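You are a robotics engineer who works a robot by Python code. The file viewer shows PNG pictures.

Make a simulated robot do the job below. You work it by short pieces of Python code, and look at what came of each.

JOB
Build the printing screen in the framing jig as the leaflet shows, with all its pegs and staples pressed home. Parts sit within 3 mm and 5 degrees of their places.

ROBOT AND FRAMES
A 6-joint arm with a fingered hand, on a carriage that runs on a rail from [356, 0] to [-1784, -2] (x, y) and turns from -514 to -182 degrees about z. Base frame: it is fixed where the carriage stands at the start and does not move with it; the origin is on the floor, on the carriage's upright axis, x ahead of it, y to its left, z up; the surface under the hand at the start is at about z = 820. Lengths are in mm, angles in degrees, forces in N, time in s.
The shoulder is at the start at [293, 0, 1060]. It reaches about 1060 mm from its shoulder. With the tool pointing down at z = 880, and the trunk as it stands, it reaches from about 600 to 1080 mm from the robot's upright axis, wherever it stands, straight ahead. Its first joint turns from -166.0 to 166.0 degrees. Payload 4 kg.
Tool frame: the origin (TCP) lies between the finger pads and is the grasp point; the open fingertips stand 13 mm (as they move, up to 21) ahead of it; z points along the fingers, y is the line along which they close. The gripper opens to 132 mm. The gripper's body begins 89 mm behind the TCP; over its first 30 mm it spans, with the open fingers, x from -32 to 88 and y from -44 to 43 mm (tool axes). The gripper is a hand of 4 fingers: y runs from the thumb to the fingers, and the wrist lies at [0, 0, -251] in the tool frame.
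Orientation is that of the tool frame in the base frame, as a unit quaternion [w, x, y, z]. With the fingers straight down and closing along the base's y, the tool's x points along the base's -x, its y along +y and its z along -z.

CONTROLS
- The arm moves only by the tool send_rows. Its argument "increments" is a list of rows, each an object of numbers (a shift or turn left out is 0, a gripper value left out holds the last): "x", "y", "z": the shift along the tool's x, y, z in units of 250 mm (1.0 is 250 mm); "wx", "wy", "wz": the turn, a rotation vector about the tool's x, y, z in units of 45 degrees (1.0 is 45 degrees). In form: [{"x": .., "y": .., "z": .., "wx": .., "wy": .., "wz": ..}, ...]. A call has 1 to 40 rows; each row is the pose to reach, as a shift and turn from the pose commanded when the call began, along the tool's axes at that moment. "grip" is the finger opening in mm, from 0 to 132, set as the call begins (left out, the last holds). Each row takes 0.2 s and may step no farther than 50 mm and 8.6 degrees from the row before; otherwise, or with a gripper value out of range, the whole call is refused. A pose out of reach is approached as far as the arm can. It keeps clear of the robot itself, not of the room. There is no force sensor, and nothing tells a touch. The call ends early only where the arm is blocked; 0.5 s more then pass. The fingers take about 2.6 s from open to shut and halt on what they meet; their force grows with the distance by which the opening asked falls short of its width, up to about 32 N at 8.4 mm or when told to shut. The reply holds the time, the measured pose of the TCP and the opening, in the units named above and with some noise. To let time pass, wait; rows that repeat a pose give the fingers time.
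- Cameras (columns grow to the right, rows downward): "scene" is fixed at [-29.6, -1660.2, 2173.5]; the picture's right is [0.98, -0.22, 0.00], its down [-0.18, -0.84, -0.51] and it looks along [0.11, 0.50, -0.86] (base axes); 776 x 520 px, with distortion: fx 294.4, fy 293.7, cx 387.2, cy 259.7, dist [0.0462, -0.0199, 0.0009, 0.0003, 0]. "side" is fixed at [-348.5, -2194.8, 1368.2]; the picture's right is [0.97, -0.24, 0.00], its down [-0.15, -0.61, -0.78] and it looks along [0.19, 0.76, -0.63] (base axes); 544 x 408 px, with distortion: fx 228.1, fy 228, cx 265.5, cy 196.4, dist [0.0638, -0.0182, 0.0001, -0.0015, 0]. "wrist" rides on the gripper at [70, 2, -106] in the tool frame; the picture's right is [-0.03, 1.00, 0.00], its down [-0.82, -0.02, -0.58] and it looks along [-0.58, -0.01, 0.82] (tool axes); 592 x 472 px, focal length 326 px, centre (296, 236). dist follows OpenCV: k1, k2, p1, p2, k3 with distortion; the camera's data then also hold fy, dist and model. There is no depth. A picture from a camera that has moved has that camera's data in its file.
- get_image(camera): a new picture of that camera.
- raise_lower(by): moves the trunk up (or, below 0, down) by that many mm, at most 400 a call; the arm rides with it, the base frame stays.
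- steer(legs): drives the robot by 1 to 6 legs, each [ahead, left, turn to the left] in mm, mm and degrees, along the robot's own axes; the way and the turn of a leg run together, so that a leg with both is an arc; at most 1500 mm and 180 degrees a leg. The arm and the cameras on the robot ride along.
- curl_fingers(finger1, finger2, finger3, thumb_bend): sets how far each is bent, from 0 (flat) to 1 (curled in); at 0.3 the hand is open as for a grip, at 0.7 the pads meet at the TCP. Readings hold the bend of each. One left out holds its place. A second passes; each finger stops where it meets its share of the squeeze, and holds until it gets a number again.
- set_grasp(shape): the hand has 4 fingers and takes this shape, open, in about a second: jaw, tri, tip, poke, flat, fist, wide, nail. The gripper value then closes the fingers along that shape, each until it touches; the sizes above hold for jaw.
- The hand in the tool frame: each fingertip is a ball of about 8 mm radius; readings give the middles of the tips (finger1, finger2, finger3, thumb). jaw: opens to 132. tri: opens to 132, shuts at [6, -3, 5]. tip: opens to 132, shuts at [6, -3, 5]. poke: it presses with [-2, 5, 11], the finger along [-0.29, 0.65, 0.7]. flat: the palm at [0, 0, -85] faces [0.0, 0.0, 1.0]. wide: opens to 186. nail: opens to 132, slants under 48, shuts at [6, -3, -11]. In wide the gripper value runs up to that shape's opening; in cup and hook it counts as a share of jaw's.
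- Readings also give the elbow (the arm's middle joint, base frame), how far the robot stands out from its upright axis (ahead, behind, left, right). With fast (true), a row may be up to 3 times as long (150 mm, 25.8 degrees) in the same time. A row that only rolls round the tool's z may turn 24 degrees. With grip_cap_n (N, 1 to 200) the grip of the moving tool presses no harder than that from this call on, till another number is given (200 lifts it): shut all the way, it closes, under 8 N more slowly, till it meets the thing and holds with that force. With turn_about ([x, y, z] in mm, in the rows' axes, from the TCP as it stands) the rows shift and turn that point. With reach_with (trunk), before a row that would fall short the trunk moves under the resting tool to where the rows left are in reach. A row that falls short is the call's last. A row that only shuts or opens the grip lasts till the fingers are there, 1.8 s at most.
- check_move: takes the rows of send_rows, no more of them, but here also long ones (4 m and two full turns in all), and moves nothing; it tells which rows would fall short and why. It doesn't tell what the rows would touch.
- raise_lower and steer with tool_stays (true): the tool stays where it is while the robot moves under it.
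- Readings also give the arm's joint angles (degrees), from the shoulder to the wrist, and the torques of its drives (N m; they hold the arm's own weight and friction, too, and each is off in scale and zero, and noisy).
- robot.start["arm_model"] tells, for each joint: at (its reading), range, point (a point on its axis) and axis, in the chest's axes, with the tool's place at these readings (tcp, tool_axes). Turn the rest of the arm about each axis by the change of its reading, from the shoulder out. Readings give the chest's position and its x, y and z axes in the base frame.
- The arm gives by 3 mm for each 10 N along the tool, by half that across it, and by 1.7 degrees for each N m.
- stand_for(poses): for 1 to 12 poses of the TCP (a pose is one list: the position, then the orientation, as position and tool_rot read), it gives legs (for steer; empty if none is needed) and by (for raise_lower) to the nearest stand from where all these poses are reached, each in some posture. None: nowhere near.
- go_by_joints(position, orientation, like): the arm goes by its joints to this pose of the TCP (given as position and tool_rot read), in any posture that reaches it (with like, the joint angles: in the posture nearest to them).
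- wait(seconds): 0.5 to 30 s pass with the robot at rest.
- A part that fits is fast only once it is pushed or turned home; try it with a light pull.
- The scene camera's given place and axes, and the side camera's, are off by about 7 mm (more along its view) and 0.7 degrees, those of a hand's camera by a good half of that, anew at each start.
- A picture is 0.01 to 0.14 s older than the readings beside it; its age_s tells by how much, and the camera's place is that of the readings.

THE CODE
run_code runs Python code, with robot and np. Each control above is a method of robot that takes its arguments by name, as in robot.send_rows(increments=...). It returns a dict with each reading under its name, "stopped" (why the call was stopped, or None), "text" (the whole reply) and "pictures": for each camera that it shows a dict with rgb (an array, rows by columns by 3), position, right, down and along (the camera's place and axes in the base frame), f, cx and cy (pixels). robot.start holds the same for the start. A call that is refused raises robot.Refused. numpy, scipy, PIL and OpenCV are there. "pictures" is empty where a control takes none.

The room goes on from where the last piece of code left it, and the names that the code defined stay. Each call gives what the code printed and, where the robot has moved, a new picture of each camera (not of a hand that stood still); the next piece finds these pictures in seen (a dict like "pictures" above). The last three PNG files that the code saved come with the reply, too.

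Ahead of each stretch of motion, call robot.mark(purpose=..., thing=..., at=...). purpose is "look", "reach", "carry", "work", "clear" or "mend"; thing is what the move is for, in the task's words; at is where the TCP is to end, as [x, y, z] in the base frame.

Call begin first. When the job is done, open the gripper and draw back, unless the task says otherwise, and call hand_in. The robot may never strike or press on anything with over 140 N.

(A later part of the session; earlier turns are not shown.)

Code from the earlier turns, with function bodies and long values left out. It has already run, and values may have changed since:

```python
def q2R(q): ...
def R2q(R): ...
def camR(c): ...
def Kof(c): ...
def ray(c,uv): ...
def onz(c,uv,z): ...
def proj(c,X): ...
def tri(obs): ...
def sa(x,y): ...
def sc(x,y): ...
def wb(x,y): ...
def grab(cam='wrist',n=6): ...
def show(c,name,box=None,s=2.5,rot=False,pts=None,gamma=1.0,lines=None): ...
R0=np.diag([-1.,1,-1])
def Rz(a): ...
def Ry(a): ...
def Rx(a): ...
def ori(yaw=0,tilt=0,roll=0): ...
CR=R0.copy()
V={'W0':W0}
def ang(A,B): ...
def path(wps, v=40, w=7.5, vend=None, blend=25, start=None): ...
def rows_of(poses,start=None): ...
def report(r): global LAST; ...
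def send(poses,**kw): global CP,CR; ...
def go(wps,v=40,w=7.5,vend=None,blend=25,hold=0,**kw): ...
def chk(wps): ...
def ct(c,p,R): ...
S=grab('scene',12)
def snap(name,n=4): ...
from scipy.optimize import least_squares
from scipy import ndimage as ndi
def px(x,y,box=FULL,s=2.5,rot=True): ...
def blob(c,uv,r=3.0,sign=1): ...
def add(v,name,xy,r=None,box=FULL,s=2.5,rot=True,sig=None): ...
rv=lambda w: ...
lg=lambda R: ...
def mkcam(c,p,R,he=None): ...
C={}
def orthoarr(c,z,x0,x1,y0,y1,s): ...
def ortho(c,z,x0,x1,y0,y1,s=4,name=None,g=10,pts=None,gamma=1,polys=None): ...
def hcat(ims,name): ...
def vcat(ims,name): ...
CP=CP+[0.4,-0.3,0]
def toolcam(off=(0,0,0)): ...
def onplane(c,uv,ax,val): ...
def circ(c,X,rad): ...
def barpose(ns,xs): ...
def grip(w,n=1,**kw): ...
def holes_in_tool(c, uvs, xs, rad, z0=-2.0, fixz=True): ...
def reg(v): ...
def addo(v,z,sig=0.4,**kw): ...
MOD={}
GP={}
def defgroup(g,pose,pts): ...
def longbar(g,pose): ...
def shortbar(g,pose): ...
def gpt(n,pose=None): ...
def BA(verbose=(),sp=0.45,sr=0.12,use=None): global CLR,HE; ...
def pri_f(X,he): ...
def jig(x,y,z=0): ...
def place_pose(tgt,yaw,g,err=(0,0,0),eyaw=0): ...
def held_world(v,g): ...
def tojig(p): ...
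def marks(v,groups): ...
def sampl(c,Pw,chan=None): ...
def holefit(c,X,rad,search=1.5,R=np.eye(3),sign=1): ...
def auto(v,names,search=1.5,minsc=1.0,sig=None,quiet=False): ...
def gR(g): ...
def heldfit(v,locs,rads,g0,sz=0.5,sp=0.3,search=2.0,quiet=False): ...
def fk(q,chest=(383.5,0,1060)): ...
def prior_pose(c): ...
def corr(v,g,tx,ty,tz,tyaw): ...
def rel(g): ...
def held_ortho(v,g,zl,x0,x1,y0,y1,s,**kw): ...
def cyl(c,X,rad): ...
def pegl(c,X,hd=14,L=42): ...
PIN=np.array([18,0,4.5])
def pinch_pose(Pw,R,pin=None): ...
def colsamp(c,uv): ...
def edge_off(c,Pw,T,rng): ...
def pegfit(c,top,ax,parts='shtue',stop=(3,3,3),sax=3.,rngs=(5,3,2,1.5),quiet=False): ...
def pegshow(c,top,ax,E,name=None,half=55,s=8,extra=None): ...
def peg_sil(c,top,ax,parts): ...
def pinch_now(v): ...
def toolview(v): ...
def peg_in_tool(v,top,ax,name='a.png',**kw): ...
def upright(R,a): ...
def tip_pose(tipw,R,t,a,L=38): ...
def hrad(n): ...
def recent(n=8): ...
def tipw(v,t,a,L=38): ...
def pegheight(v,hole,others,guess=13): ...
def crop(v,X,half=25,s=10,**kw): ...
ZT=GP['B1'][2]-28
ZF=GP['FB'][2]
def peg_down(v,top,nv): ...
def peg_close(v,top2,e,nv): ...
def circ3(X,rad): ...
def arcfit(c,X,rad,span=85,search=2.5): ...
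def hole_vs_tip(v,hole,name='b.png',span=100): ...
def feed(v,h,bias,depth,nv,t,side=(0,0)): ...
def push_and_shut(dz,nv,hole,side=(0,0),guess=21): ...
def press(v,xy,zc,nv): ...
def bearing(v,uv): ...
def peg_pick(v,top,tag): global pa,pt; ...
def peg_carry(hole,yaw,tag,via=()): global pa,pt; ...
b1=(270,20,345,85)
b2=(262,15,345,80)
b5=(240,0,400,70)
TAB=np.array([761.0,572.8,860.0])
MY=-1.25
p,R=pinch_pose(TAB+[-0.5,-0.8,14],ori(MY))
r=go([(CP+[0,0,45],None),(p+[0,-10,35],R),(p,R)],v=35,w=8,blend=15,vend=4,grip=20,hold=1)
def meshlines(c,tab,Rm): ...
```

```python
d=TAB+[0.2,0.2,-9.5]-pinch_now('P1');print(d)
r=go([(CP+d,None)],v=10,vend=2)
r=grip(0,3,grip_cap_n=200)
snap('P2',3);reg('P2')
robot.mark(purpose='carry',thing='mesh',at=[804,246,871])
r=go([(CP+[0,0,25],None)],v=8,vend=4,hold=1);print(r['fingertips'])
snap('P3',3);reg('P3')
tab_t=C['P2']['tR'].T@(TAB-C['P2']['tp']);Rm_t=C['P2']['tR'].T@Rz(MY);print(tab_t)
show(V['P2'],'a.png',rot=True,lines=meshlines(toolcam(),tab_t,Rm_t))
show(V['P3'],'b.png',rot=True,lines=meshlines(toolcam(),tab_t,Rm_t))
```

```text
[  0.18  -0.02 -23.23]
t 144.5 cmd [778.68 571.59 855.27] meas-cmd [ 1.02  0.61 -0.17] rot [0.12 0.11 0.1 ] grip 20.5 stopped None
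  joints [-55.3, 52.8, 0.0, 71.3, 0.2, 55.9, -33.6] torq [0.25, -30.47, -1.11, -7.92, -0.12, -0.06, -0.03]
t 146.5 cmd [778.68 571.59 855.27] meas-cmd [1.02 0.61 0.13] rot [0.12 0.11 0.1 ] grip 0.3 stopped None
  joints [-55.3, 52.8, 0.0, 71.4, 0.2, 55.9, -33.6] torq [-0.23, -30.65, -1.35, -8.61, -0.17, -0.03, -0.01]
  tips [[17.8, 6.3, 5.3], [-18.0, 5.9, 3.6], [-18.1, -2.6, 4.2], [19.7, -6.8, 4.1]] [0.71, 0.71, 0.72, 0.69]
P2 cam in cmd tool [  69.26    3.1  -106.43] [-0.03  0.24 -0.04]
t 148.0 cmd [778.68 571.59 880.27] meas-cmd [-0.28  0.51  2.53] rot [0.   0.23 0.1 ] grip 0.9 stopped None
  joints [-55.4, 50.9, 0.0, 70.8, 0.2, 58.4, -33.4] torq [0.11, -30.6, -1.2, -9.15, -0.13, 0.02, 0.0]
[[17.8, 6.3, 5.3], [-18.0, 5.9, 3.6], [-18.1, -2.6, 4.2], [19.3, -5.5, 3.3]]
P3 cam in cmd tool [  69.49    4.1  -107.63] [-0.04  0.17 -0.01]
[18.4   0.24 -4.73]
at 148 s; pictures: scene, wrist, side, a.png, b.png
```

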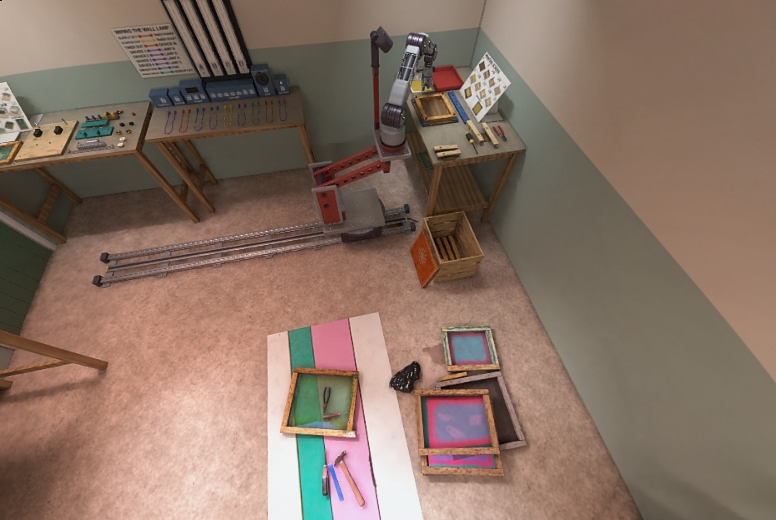

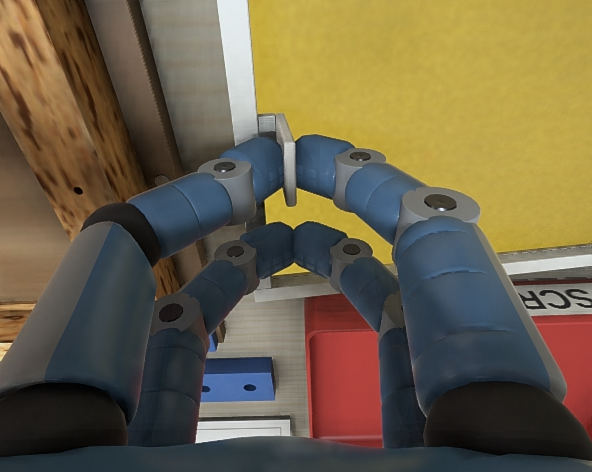

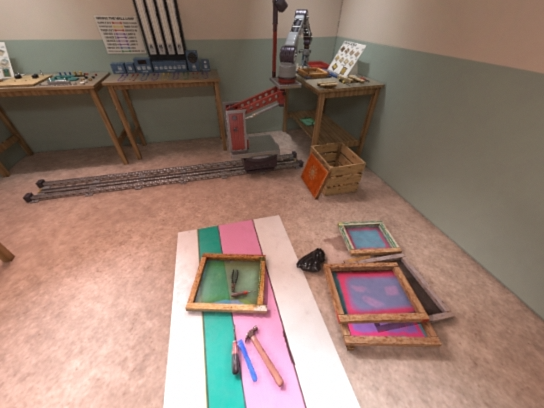

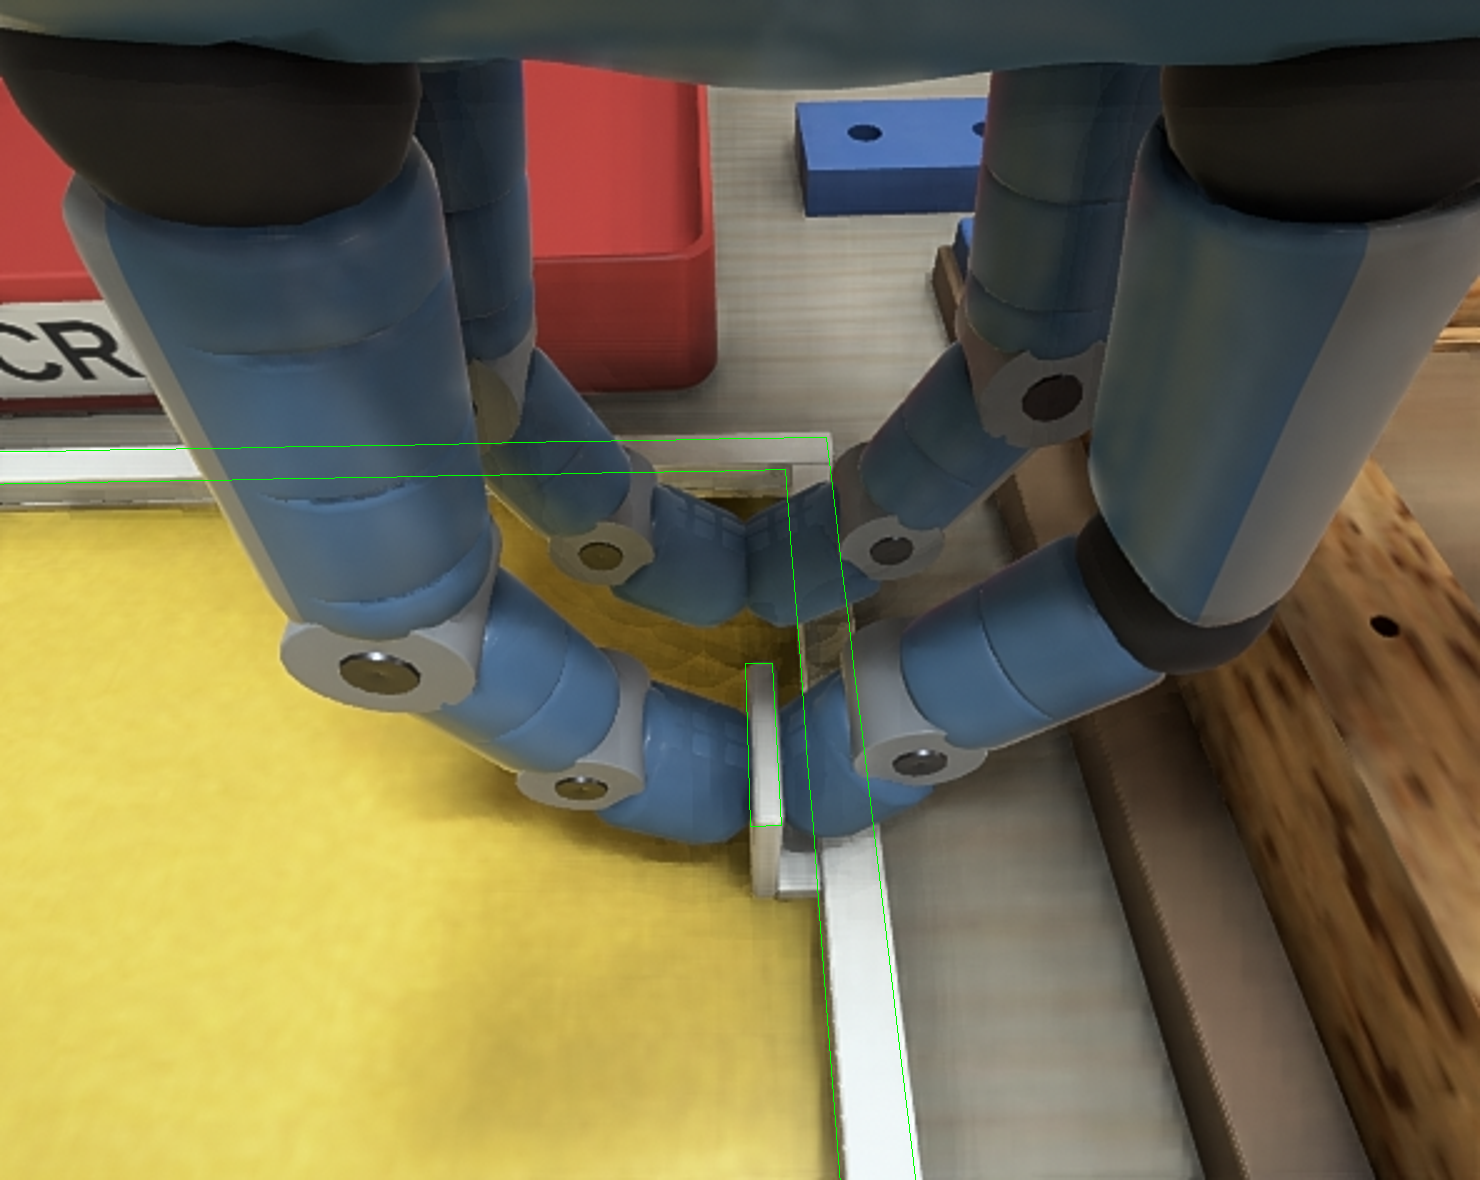

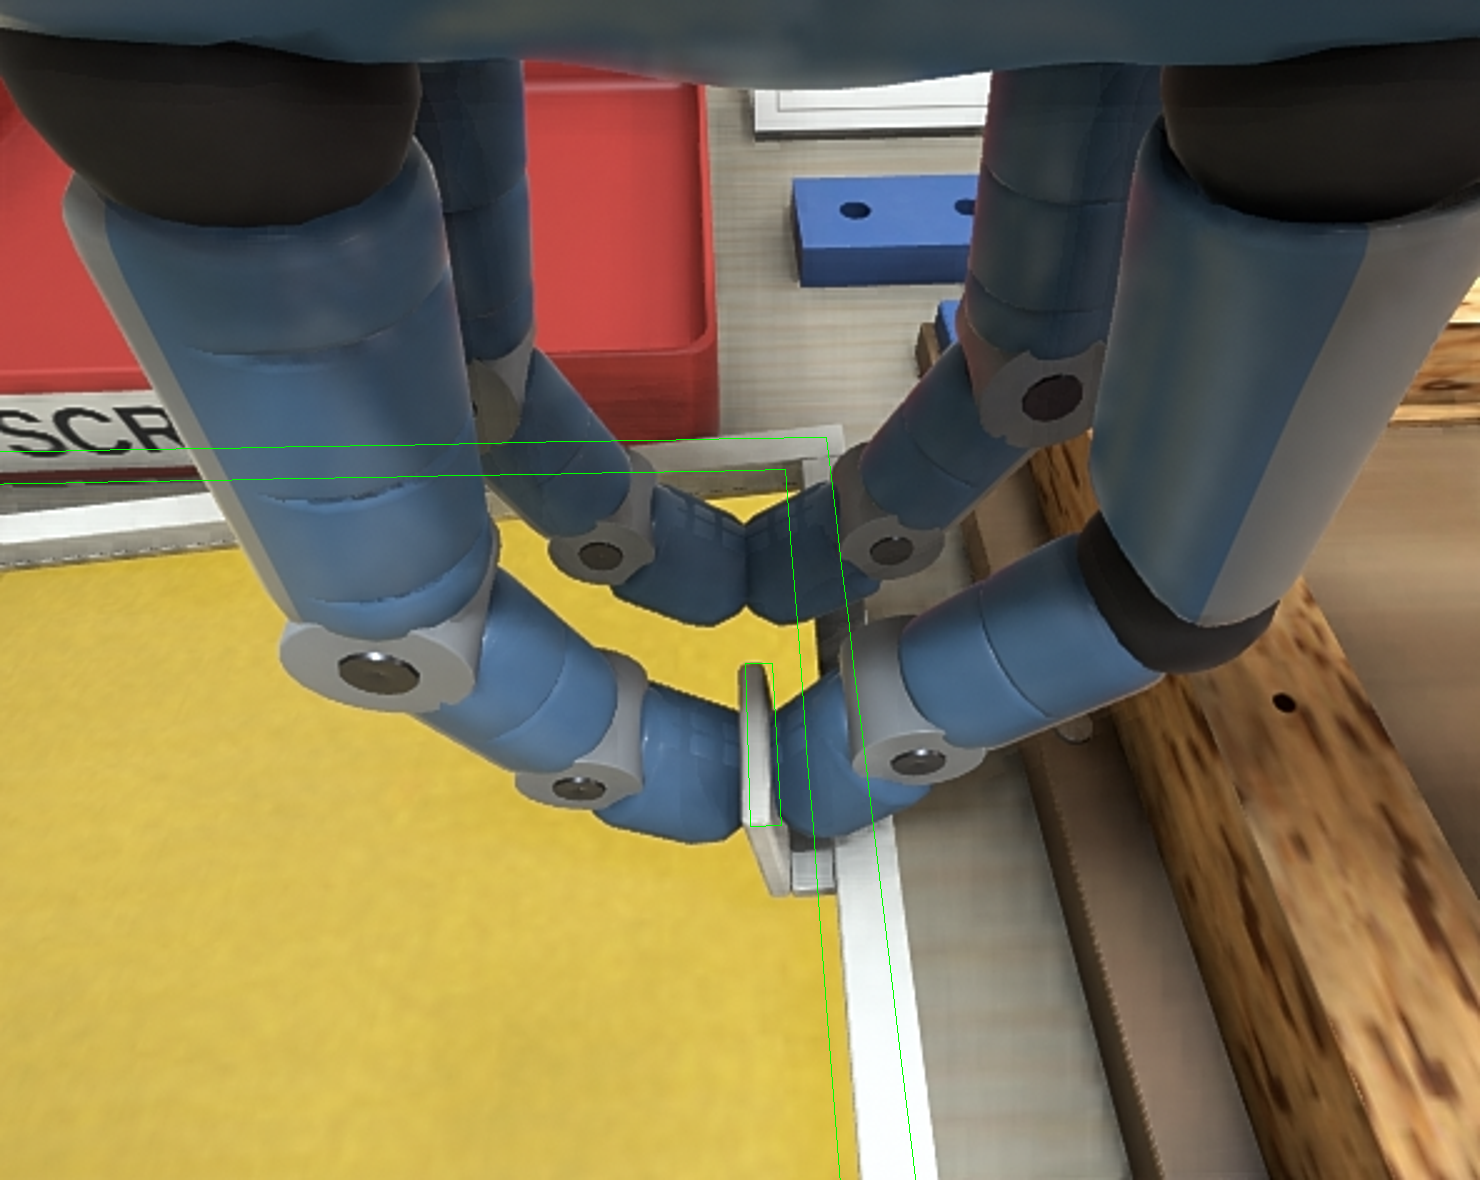

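```python
import inspect
tv=toolview('P3')
show(tv,'a.png',s=2.2,rot=True,lines=meshlines(tv,tab_t,Rm_t@Rx(-6.5)))
show(toolview('P2'),'b.png',s=2.2,rot=True,lines=meshlines(tv,tab_t,Rm_t))
c=robot.get_image(camera='side'); im=c['pictures']['side']; 
c2=robot.get_image(camera='scene')['pictures']['scene']
print(proj(im,[[761,572,880],[761,790,830]]),proj(c2,[[761,572,880],[761,790,830]]))
u=proj(c2,[761,600,860]); show(c2,'c.png',box=(u[0]-60,u[1]-45,u[0]+60,u[1]+45),s=8)
```

```text
[[301.2   65.64]
 [294.28  67.14]] [[424.93  84.33]
 [416.96  75.93]]
at 148 s; pictures: a.png, b.png, c.png
```

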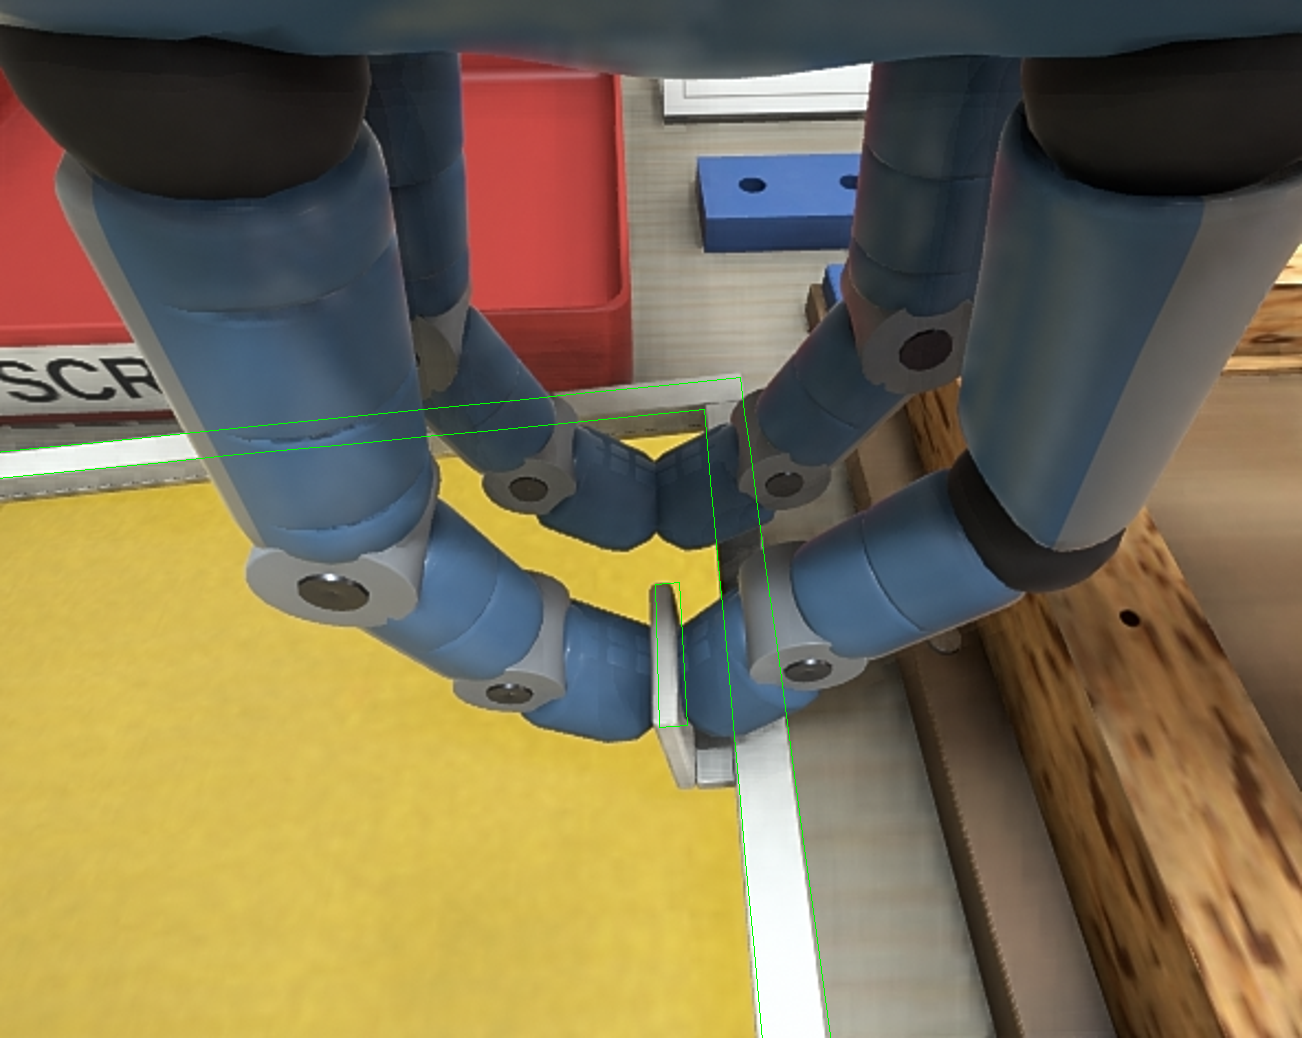

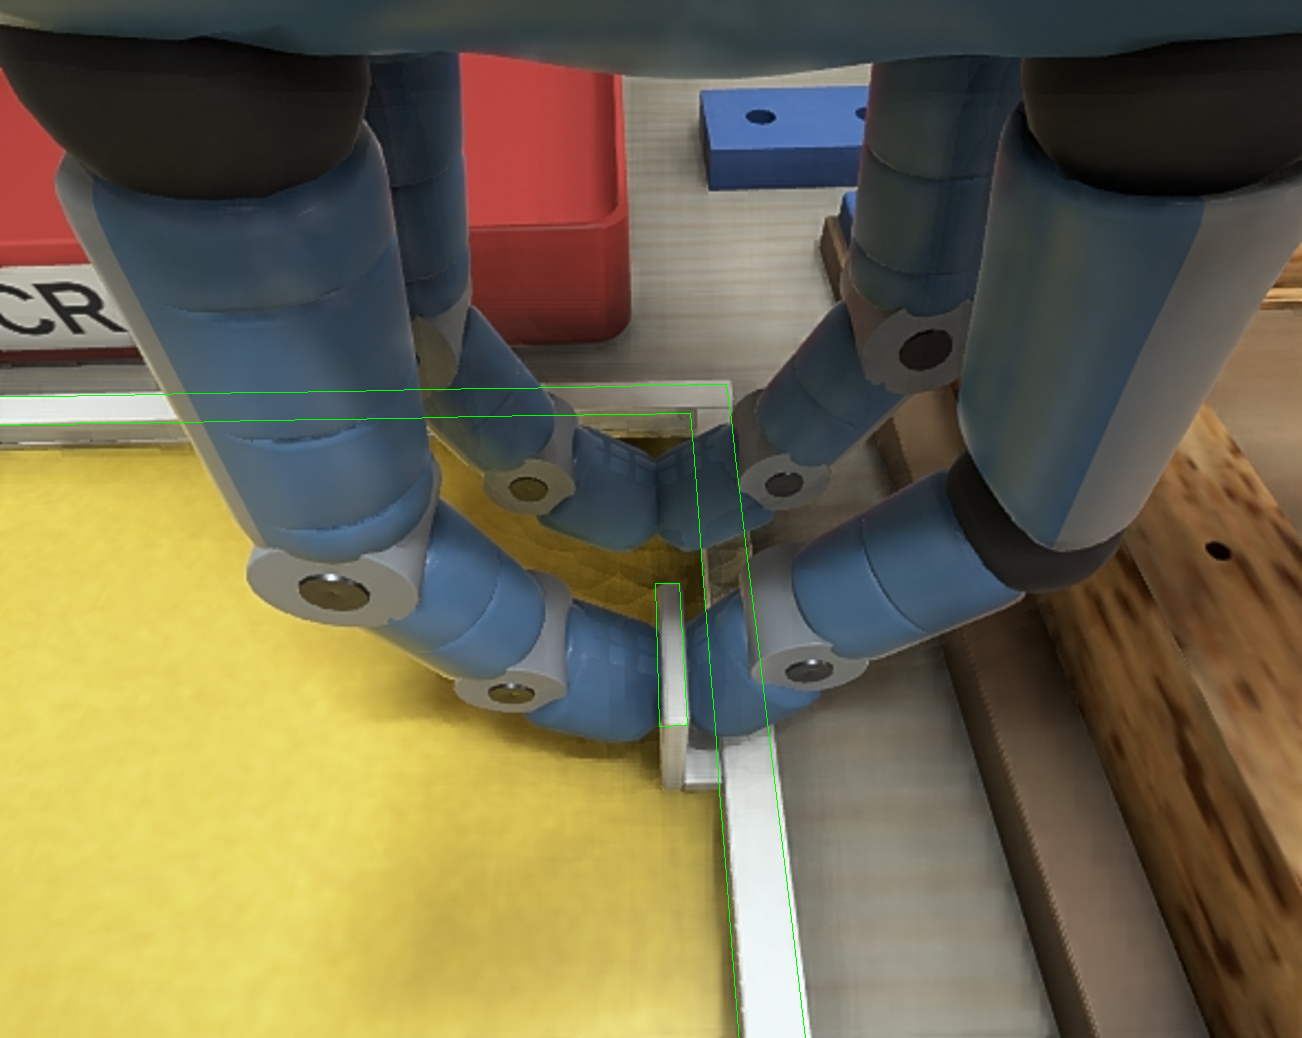

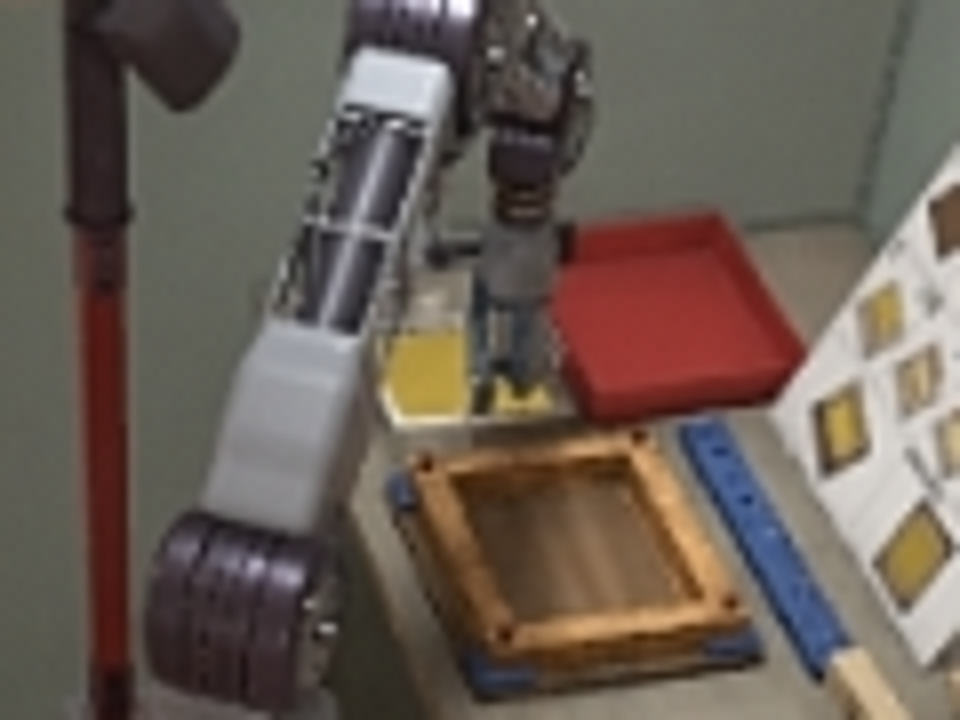

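```python
robot.mark(purpose='carry',thing='mesh',at=[804,246,862])
pin=CP+CR@PIN; print(pin)
Rn=ori(-1.25,0,8)
p,_=pinch_pose(pin+[0,0,45],Rn)
chk([(p,Rn)])
r=go([(p,Rn)],v=10,w=2,vend=5,hold=1)
snap('P4',3);V['P4']['load']=1;reg('P4')
tv=toolview('P4')
show(tv,'a.png',s=2.2,rot=True,lines=meshlines(tv,tab_t,Rm_t@Rx(-8)))
```

```text
[760.68 571.98 875.77]
every row is in reach
fingertips at the last pose, as now bent (base frame): [[761.0, 579.0, 922.0], [797.0, 578.0, 923.0], [797.0, 569.0, 922.0], [760.0, 567.0, 921.0]]
t 149.6 cmd [778.67 570.96 925.23] meas-cmd [ 2.23 -0.26  1.87] rot [0.15 0.2  0.  ] grip 0.8 stopped None
  joints [-53.6, 44.2, 0.0, 77.1, 6.1, 52.4, -38.7] torq [0.17, -28.91, -1.01, -9.1, -0.01, -0.19, 0.03]
P4 cam in cmd tool [  68.01    2.65 -107.55] [-0.08  0.26  0.09]
at 150 s; pictures: scene, wrist, side, a.png
```

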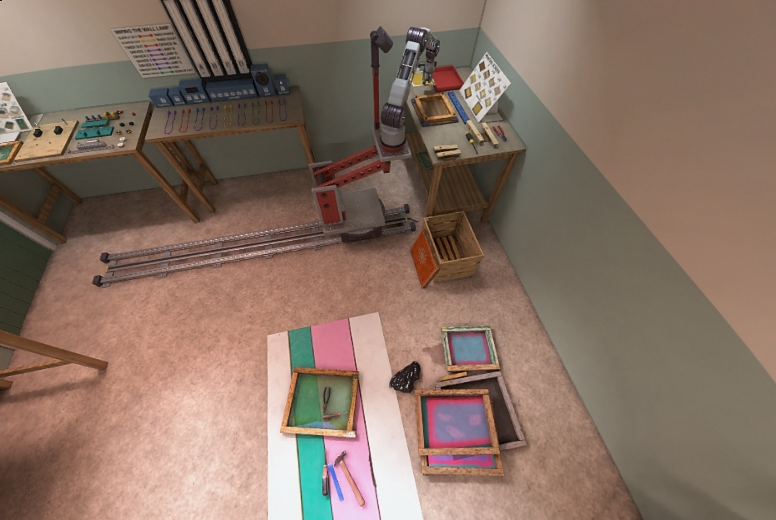

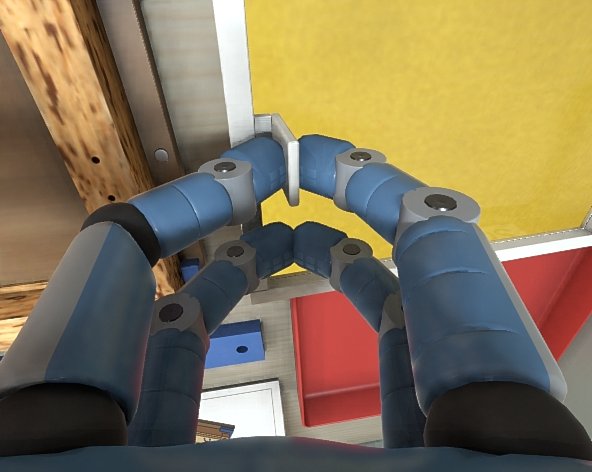

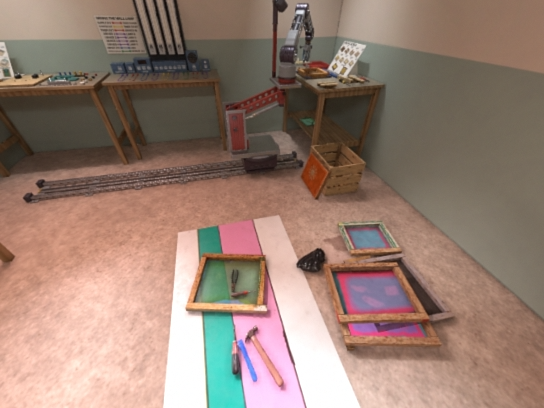

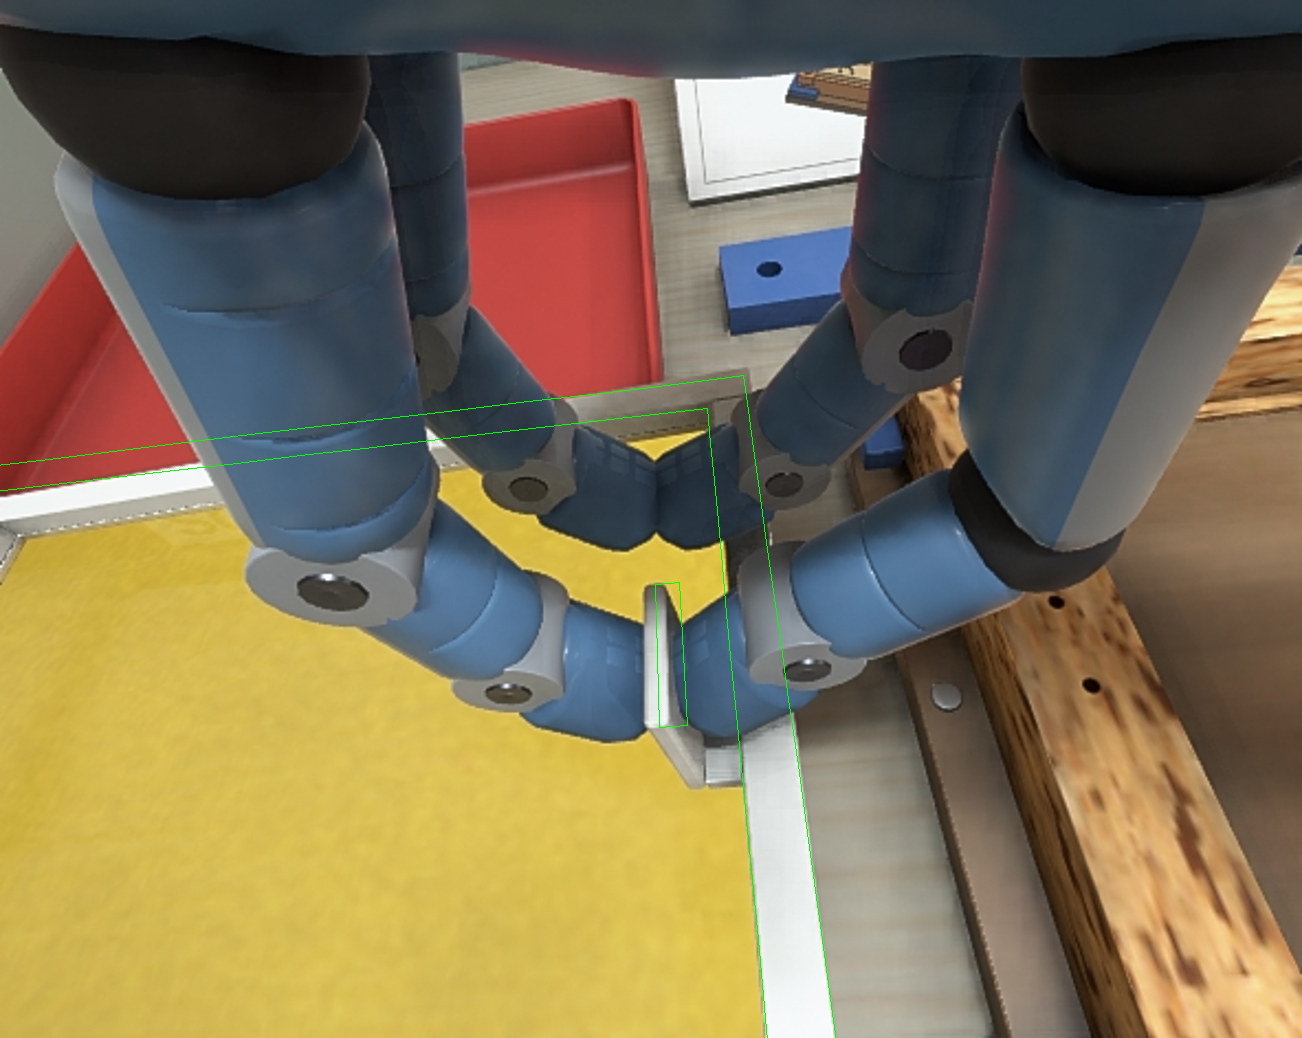

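```python
def gray(c):
    if 'gray' not in c: c['gray']=np.clip(c['rgb'],0,255).astype(float)
    return c['gray']
def bil(c,uv):
    g=gray(c); uv=np.asarray(uv); sh=uv.shape[:-1]; u=uv.reshape(-1,2)
    return np.stack([ndi.map_coordinates(g[...,k],[u[:,1],u[:,0]],order=1,mode='nearest') for k in range(3)],-1).reshape(*sh,3)
def edge_meas(c,A,B,search=3,n=12,pol=0,ch=None):
    # A,B 3D ends; returns list of (s, uv) measured edge point for short pieces
    A=np.array(A,float);B=np.array(B,float)
    ts=np.linspace(0,1,n); U=proj(c,A+(B-A)*ts[:,None]); d=U[-1]-U[0]; d/=np.linalg.norm(d); nr=np.array([-d[1],d[0]])
    o=np.arange(-search-1,search+1.01,.1)
    I=bil(c,U[:,None]+o[None,:,None]*nr).mean(0)
    G=(I[10:]-I[:-10]); oo=(o[10:]+o[:-10])/2
    if ch is not None: g=G@np.array(ch,float)
    elif pol: g=G.mean(1)*pol
    else: g=np.linalg.norm(G,axis=1)/1.73
    k=np.argmax(g); w=np.clip(g-g[k]*.6,0,None); lo=k;hi=k
    while lo>0 and w[lo-1]>0: lo-=1
    while hi<len(w)-1 and w[hi+1]>0: hi+=1
    off=(w[lo:hi+1]*oo[lo:hi+1]).sum()/max(w[lo:hi+1].sum(),1e-9)
    return (U[0]+U[-1])/2+off*nr,nr,off,g[k]
def edge_res(c,A,B,m):
    U=proj(c,[A,B]); d=U[1]-U[0]; d/=np.linalg.norm(d); nr=np.array([-d[1],d[0]])
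    return (m[0]-U[0])@nr
def edgefit(c,segs,T,p0,sig,searches=(5,2.5,1.5),sp=.3,quiet=False):
    p=np.array(p0,float); p0=np.array(p0,float)
    for se in searches:
        M=[edge_meas(c,*T(p,np.array(s[:2],float)),search=se,**(s[2] if len(s)>2 else {})) for s in segs]
        f=lambda q: np.r_[[edge_res(c,*T(q,np.array(s[:2],float)),m)/sp for s,m in zip(segs,M)],(q-p0)/sig]
        s_=least_squares(f,p,loss='soft_l1',f_scale=2); p=s_.x
    if not quiet: print('fit',p,'\n res px',np.round(f(p)[:len(segs)]*sp,2),'\n str',np.round([m[3] for m in M]))
    return p
def Tmesh(p,L): return p[:3]+L@(Rm_t@Rz(p[3])@Rx(p[4])@Ry(p[5])).T
MS=[((-40,-19,-30),(-28,-19,-30)),((-28,-19,-30),(-16,-19,-30)),((-40,-9,-30),(-28,-9,-30)),((-28,-9,-30),(-16,-9,-30)),
    ((89,-12,-30),(89,0,-30)),((89,5,-30),(89,22,-30)),((89,130,-30),(89,150,-30)),((89,150,-30),(89,165,-30)),((79,130,-30),(79,150,-30)),((79,150,-30),(79,165,-30)),((83,-19,-30),(88,-19,-30)),
    ((-12,-1.5,0),(-12,1.5,0)),((12,-1.5,0),(12,1.5,0)),((-8,2,0),(8,2,0))]
def segl(c,T,p,segs): return [proj(c,T(p,np.array(s[:2],float))) for s in segs]
tv=toolview('P4'); p0=np.r_[tab_t+[0,1.5,0],0,-12.5,0]
pm4=edgefit(tv,MS,Tmesh,p0,np.array([.5,2,.5,2,4,2]))
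show(tv,'a.png',s=2.2,rot=True,lines=segl(tv,Tmesh,pm4,MS)+meshlines(tv,pm4[:3],Rm_t@Rz(pm4[3])@Rx(pm4[4])@Ry(pm4[5]))[1:])
tv=toolview('P2'); pm2=edgefit(tv,MS,Tmesh,np.r_[tab_t,0,0,0],np.array([.5,2,.5,2,4,2]))
tv=toolview('P3'); pm3=edgefit(tv,MS,Tmesh,np.r_[tab_t,0,-6.5,0],np.array([.5,2,.5,2,4,2]))
```

```text
fit [ 18.33   2.32  -4.47  -0.77 -12.87  -0.86] 
 res px [-0.33 -0.22  0.4   0.42 -0.09  0.02  0.09  0.16 -0.08 -0.1   0.01  0.1  -0.1  -0.19] 
 str [ 54.  54.  46.  44.  18.  36.  37. 102.  37.  50.  32.  38.  54.  53.]
fit [18.2  -0.47 -4.72 -0.04 -0.38 -0.75] 
 res px [ 0.01  0.03  0.1   0.08  0.04 -0.09 -0.04  0.06  0.16 -0.07 -0.01  0.19 -0.26 -0.2 ] 
 str [83. 89. 73. 76. 49. 42. 89. 86. 54. 61. 46. 29. 34. 43.]
fit [18.01  0.99 -4.3  -0.34 -7.43 -0.86] 
 res px [-0.23 -0.25  0.14  0.45 -0.03  0.08 -0.03 -0.09  0.09  0.02 -0.01  0.23 -0.26 -0.04] 
 str [72. 71. 58. 54. 29. 60. 67. 91. 56. 58. 24. 23. 63. 35.]
at 150 s; pictures: a.png
```

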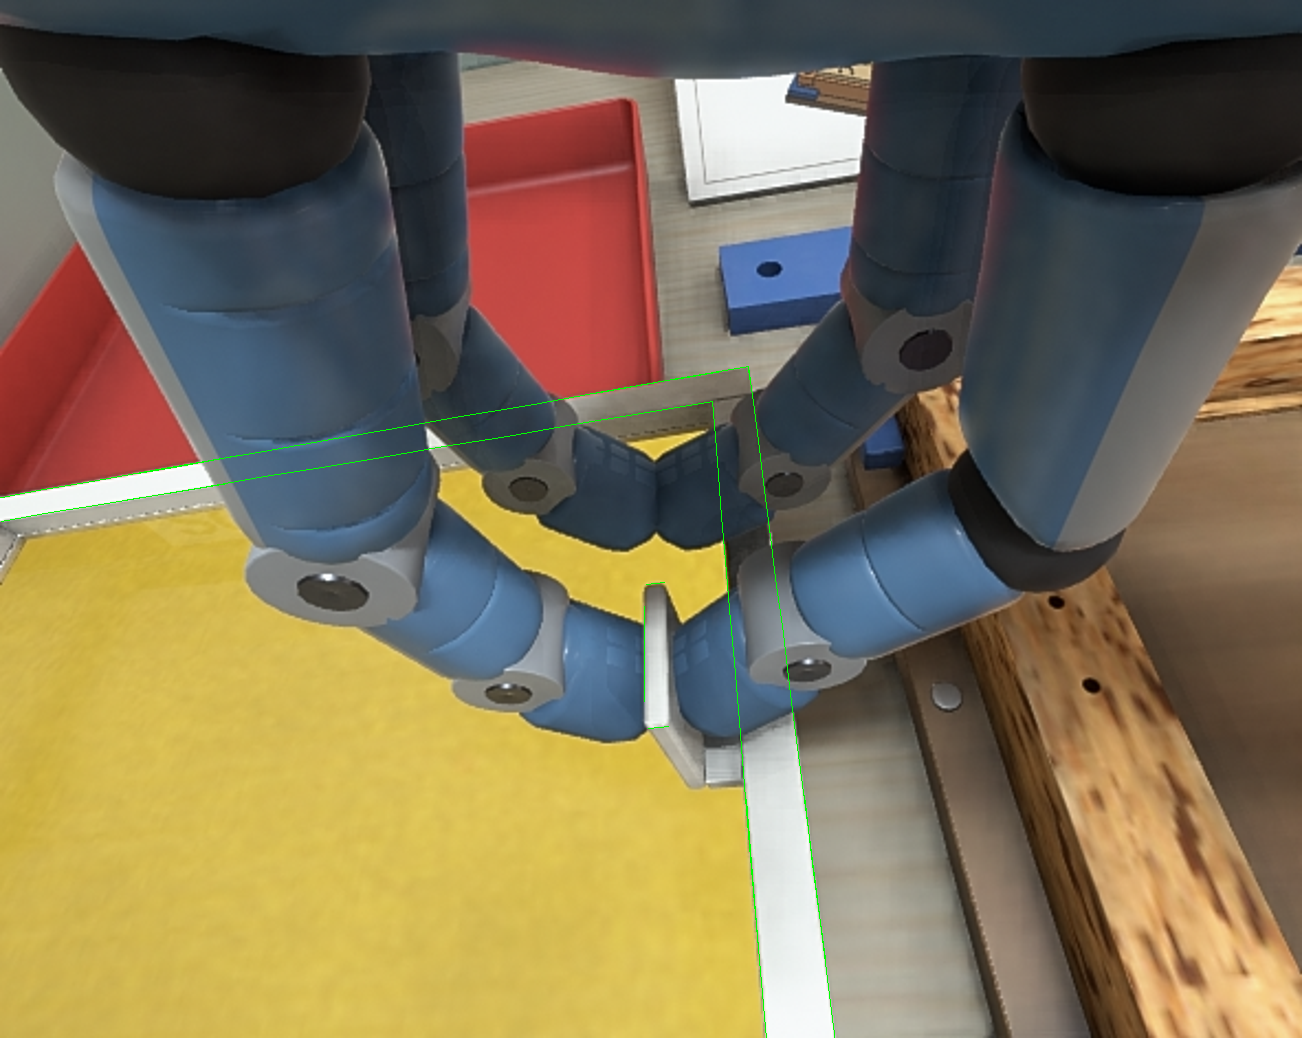

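```python
def Rmesh(p): return Rm_t@Rz(p[3])@Rx(p[4])@Ry(p[5])
def mesh_pose(pm,tabw,tilt,yaw=0,pitch=None):
    Rw=Rz(yaw)@Rx(tilt)@Ry(0 if pitch is None else pitch); R=Rw@Rmesh(pm).T
    return np.array(tabw,float)-R@pm[:3],R
for g_ in ['FB','NB','RB','LB','jig']: print(g_,GP[g_])
cx=(GP['FB'][0]+GP['NB'][0])/2; cy=(GP['RB'][1]+GP['LB'][1])/2; print(cx,cy)
pa_,Ra_=mesh_pose(pm4,[cx-5,480,930],2)
pb_,Rb_=mesh_pose(pm4,[cx,cy-100,925],3.5)
pc_,Rc_=mesh_pose(pm4,[cx,cy-100,ZF+38+9],3.5)
print(pc_,lg(Rc_@R0.T))
chk([(pa_,Ra_),(pb_,Rb_),(pc_,Rc_)])
r=go([(pa_,Ra_),(pb_,Rb_),(pc_,Rc_)],v=28,w=3,vend=4,blend=14,hold=2)
snap('P5',4);V['P5']['load']=1;reg('P5')
tv=toolview('P5'); pm5=edgefit(tv,MS,Tmesh,pm4,np.array([.5,2,.5,2,4,2]))
show(tv,'a.png',s=2.2,rot=True,lines=segl(tv,Tmesh,pm5,MS),pts=marks('P5',['FB','NB','RB','LB']))
```

```text
FB [891.26 346.06 861.88  90.1 ]
NB [679.7  346.22 861.88 -89.97]
RB [786.18 210.96 861.83   0.03]
LB [ 784.87  481.9   861.91 -180.07]
jig [785.68 345.97 841.33   0.05]
785.4796591326825 346.43160350629176
[803.75 245.76 903.68] [16.41  0.94  0.78]
every row is in reach
fingertips at the last pose, as now bent (base frame): [[785.0, 254.0, 901.0], [821.0, 254.0, 901.0], [822.0, 245.0, 899.0], [785.0, 241.0, 899.0]]
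t 153.2 cmd [803.75 245.76 903.68] meas-cmd [0.55 2.44 0.12] rot [0.27 0.21 0.05] grip 0.8 stopped None
  joints [-22.5, 24.4, 0.0, 120.6, 29.6, 33.2, -93.0] torq [0.41, -20.42, -1.1, -6.58, -0.03, -0.01, 0.1]
P5 cam in cmd tool [  68.92    3.75 -105.08] [-0.17  0.23  0.05]
fit [ 18.39   2.72  -4.67  -0.99 -14.22  -0.65] 
 res px [ 0.11  0.23 -0.34 -0.02 -0.03  0.03  0.13  0.18 -0.14 -0.18 -0.01 -0.01  0.01  0.  ] 
 str [ 85.  84.  46.  45.  56.  47.  24.  82.  30.  44.  42.  39.  41. 108.]
at 153 s; pictures: scene, wrist, side, a.png
```

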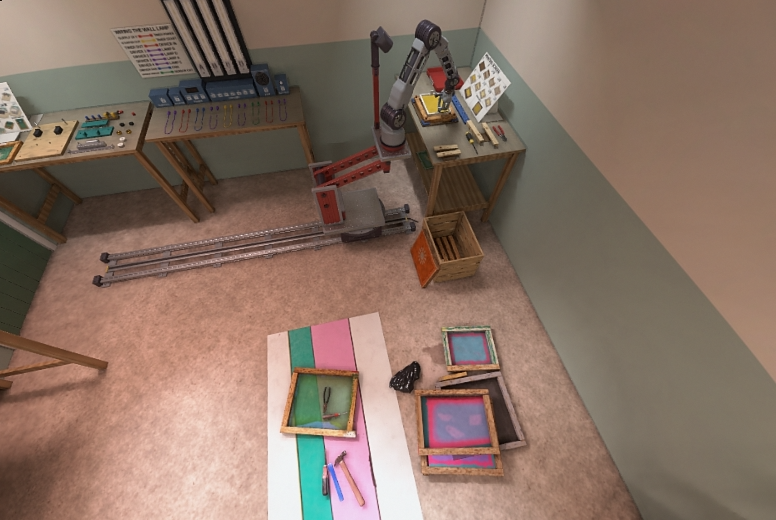

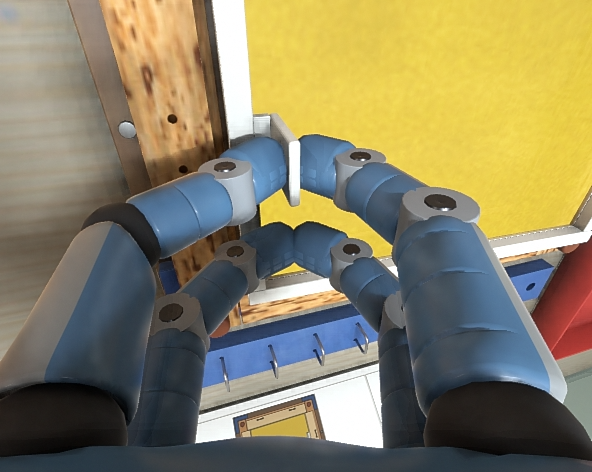

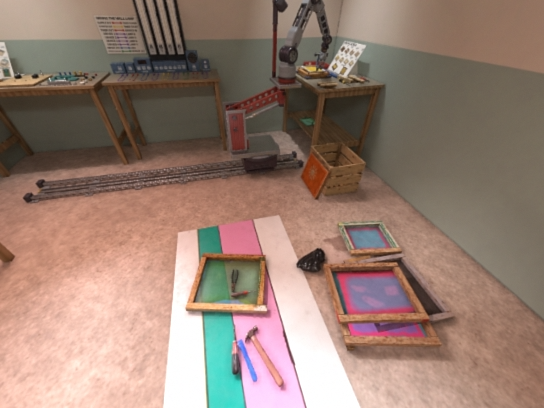

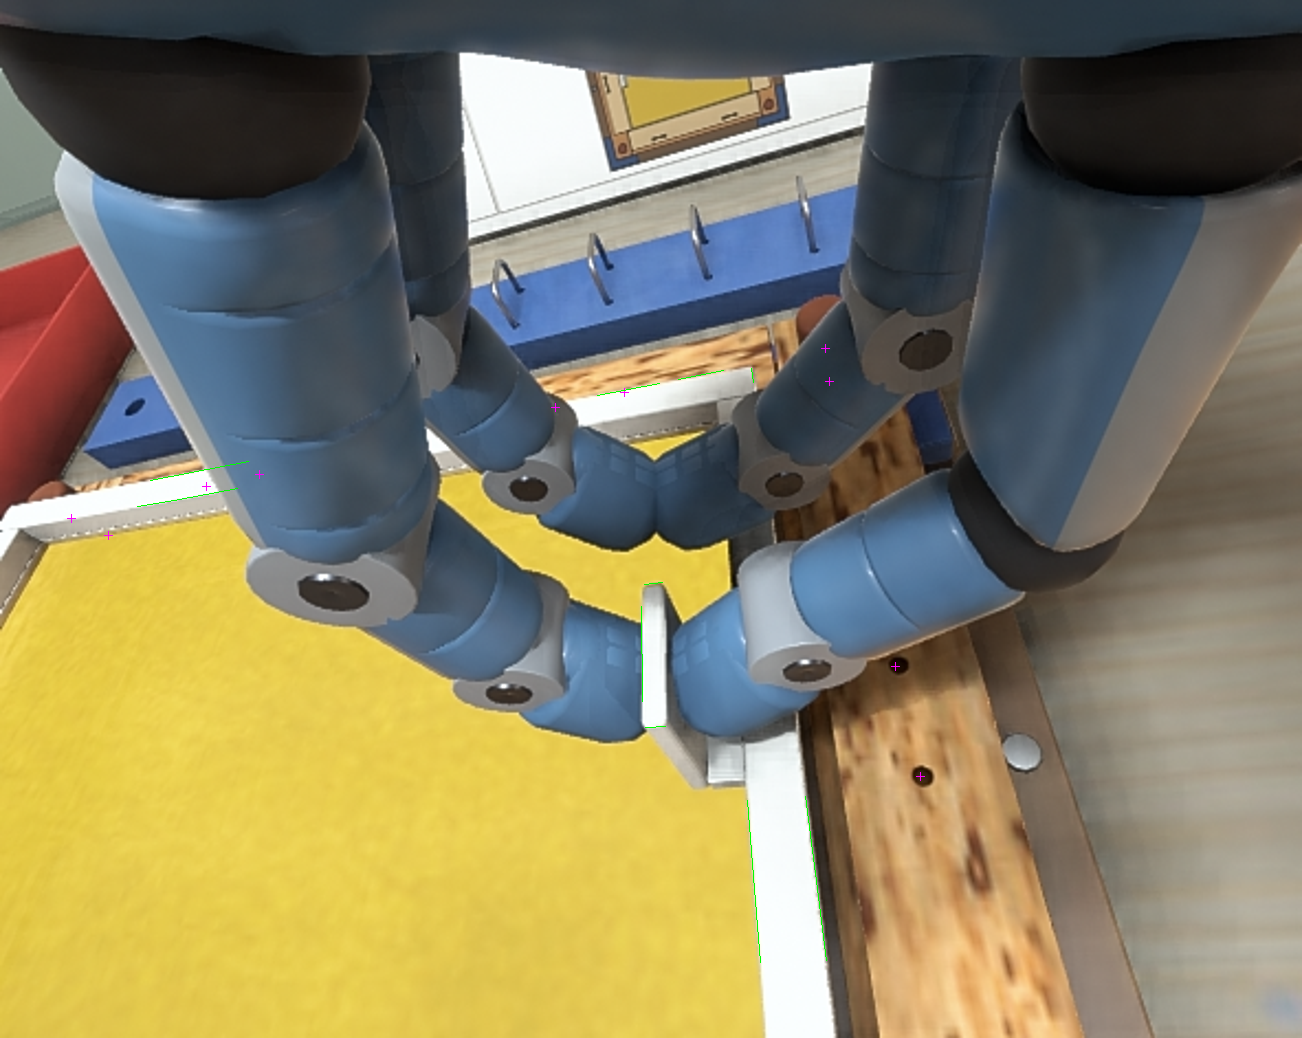

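```python
print([n for n in MOD])
auto('P5',['RBa','RBb'],search=2)
BA(verbose=['P5'],sp=.5,sr=.07,use=recent(10))
def mesh_w(v,pm):
    c=C[v]; Rw=c['tR']@Rmesh(pm); t=c['tp']+c['tR']@pm[:3]
    print('tab',t,'rot',lg(Rw))
    for L in [(-89,-19,-38),(89,-19,-38),(89,219,-38),(-89,219,-38)]: print('  corner',t+Rw@L)
    return t,Rw
t5,R5=mesh_w('P5',pm5)
for g_ in ['FB','NB','RB','LB','jig']: print(g_,GP[g_])
ortho(C['P5'],ZF,720,920,180,260,s=6,name='a.png',polys=[[(720,226),(900,226)],[(720,196),(900,196)],[(876,180),(876,260)],[(906,180),(906,260)]])
```

```text
['R1n', 'R1f', 'R2n', 'R2f', 'R3n', 'R3f', 'R4n', 'R4f', 'R5n', 'R5f', 'R6n', 'R6f', 'H1', 'H2', 'H3', 'H4', 'NRi', 'NRs', 'NRx', 'NRy', 'NLi', 'NLs', 'NLx', 'NLy', 'FRi', 'FRs', 'FRx', 'FRy', 'FLi', 'FLs', 'FLx', 'FLy', 'B1a', 'B1b', 'B1c', 'B1d', 'B1N', 'B1F', 'B1xa', 'B1xb', 'B1xc', 'B1xd', 'B1xN', 'B1xF', 'B2a', 'B2b', 'B2c', 'B2d', 'B2N', 'B2F', 'B3a', 'B3b', 'B3N', 'B3F', 'B4a', 'B4b', 'B4N', 'B4F', 'FBa', 'FBb', 'FBc', 'FBd', 'FBN', 'FBF', 'NBa', 'NBb', 'NBc', 'NBd', 'NBN', 'NBF', 'RBa', 'RBb', 'RBN', 'RBF', 'LBa', 'LBb', 'LBN', 'LBF']
   RBa [ 0.1 -0.4] 5.1
   RBb [ 0.15 -0.6 ] 3.5
HE delta [-3.41  2.07 -0.89  0.01 -0.28 -0.08] sd [0.24 0.21 0.75 0.04 0.04 0.07] clr 1.40 rms 0.16
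  P5 [-0.11  0.43 -0.11  0.01  0.    0.04] vs cmd [ 0.47  2.53 -0.32] [0.18 0.21 0.08]
tab [785.91 249.25 908.93] rot [ 2.33  0.48 -0.12]
  corner [696.55 231.97 870.94]
  corner [874.55 231.64 869.44]
  corner [875.07 469.44 879.1 ]
  corner [697.07 469.77 880.6 ]
FB [891.31 346.08 861.63  90.1 ]
NB [679.72 346.2  861.62 -89.97]
RB [786.21 210.96 861.59   0.01]
LB [ 784.89  481.84  861.67 -180.08]
jig [785.76 346.04 841.02   0.05]
at 153 s; pictures: a.png
```

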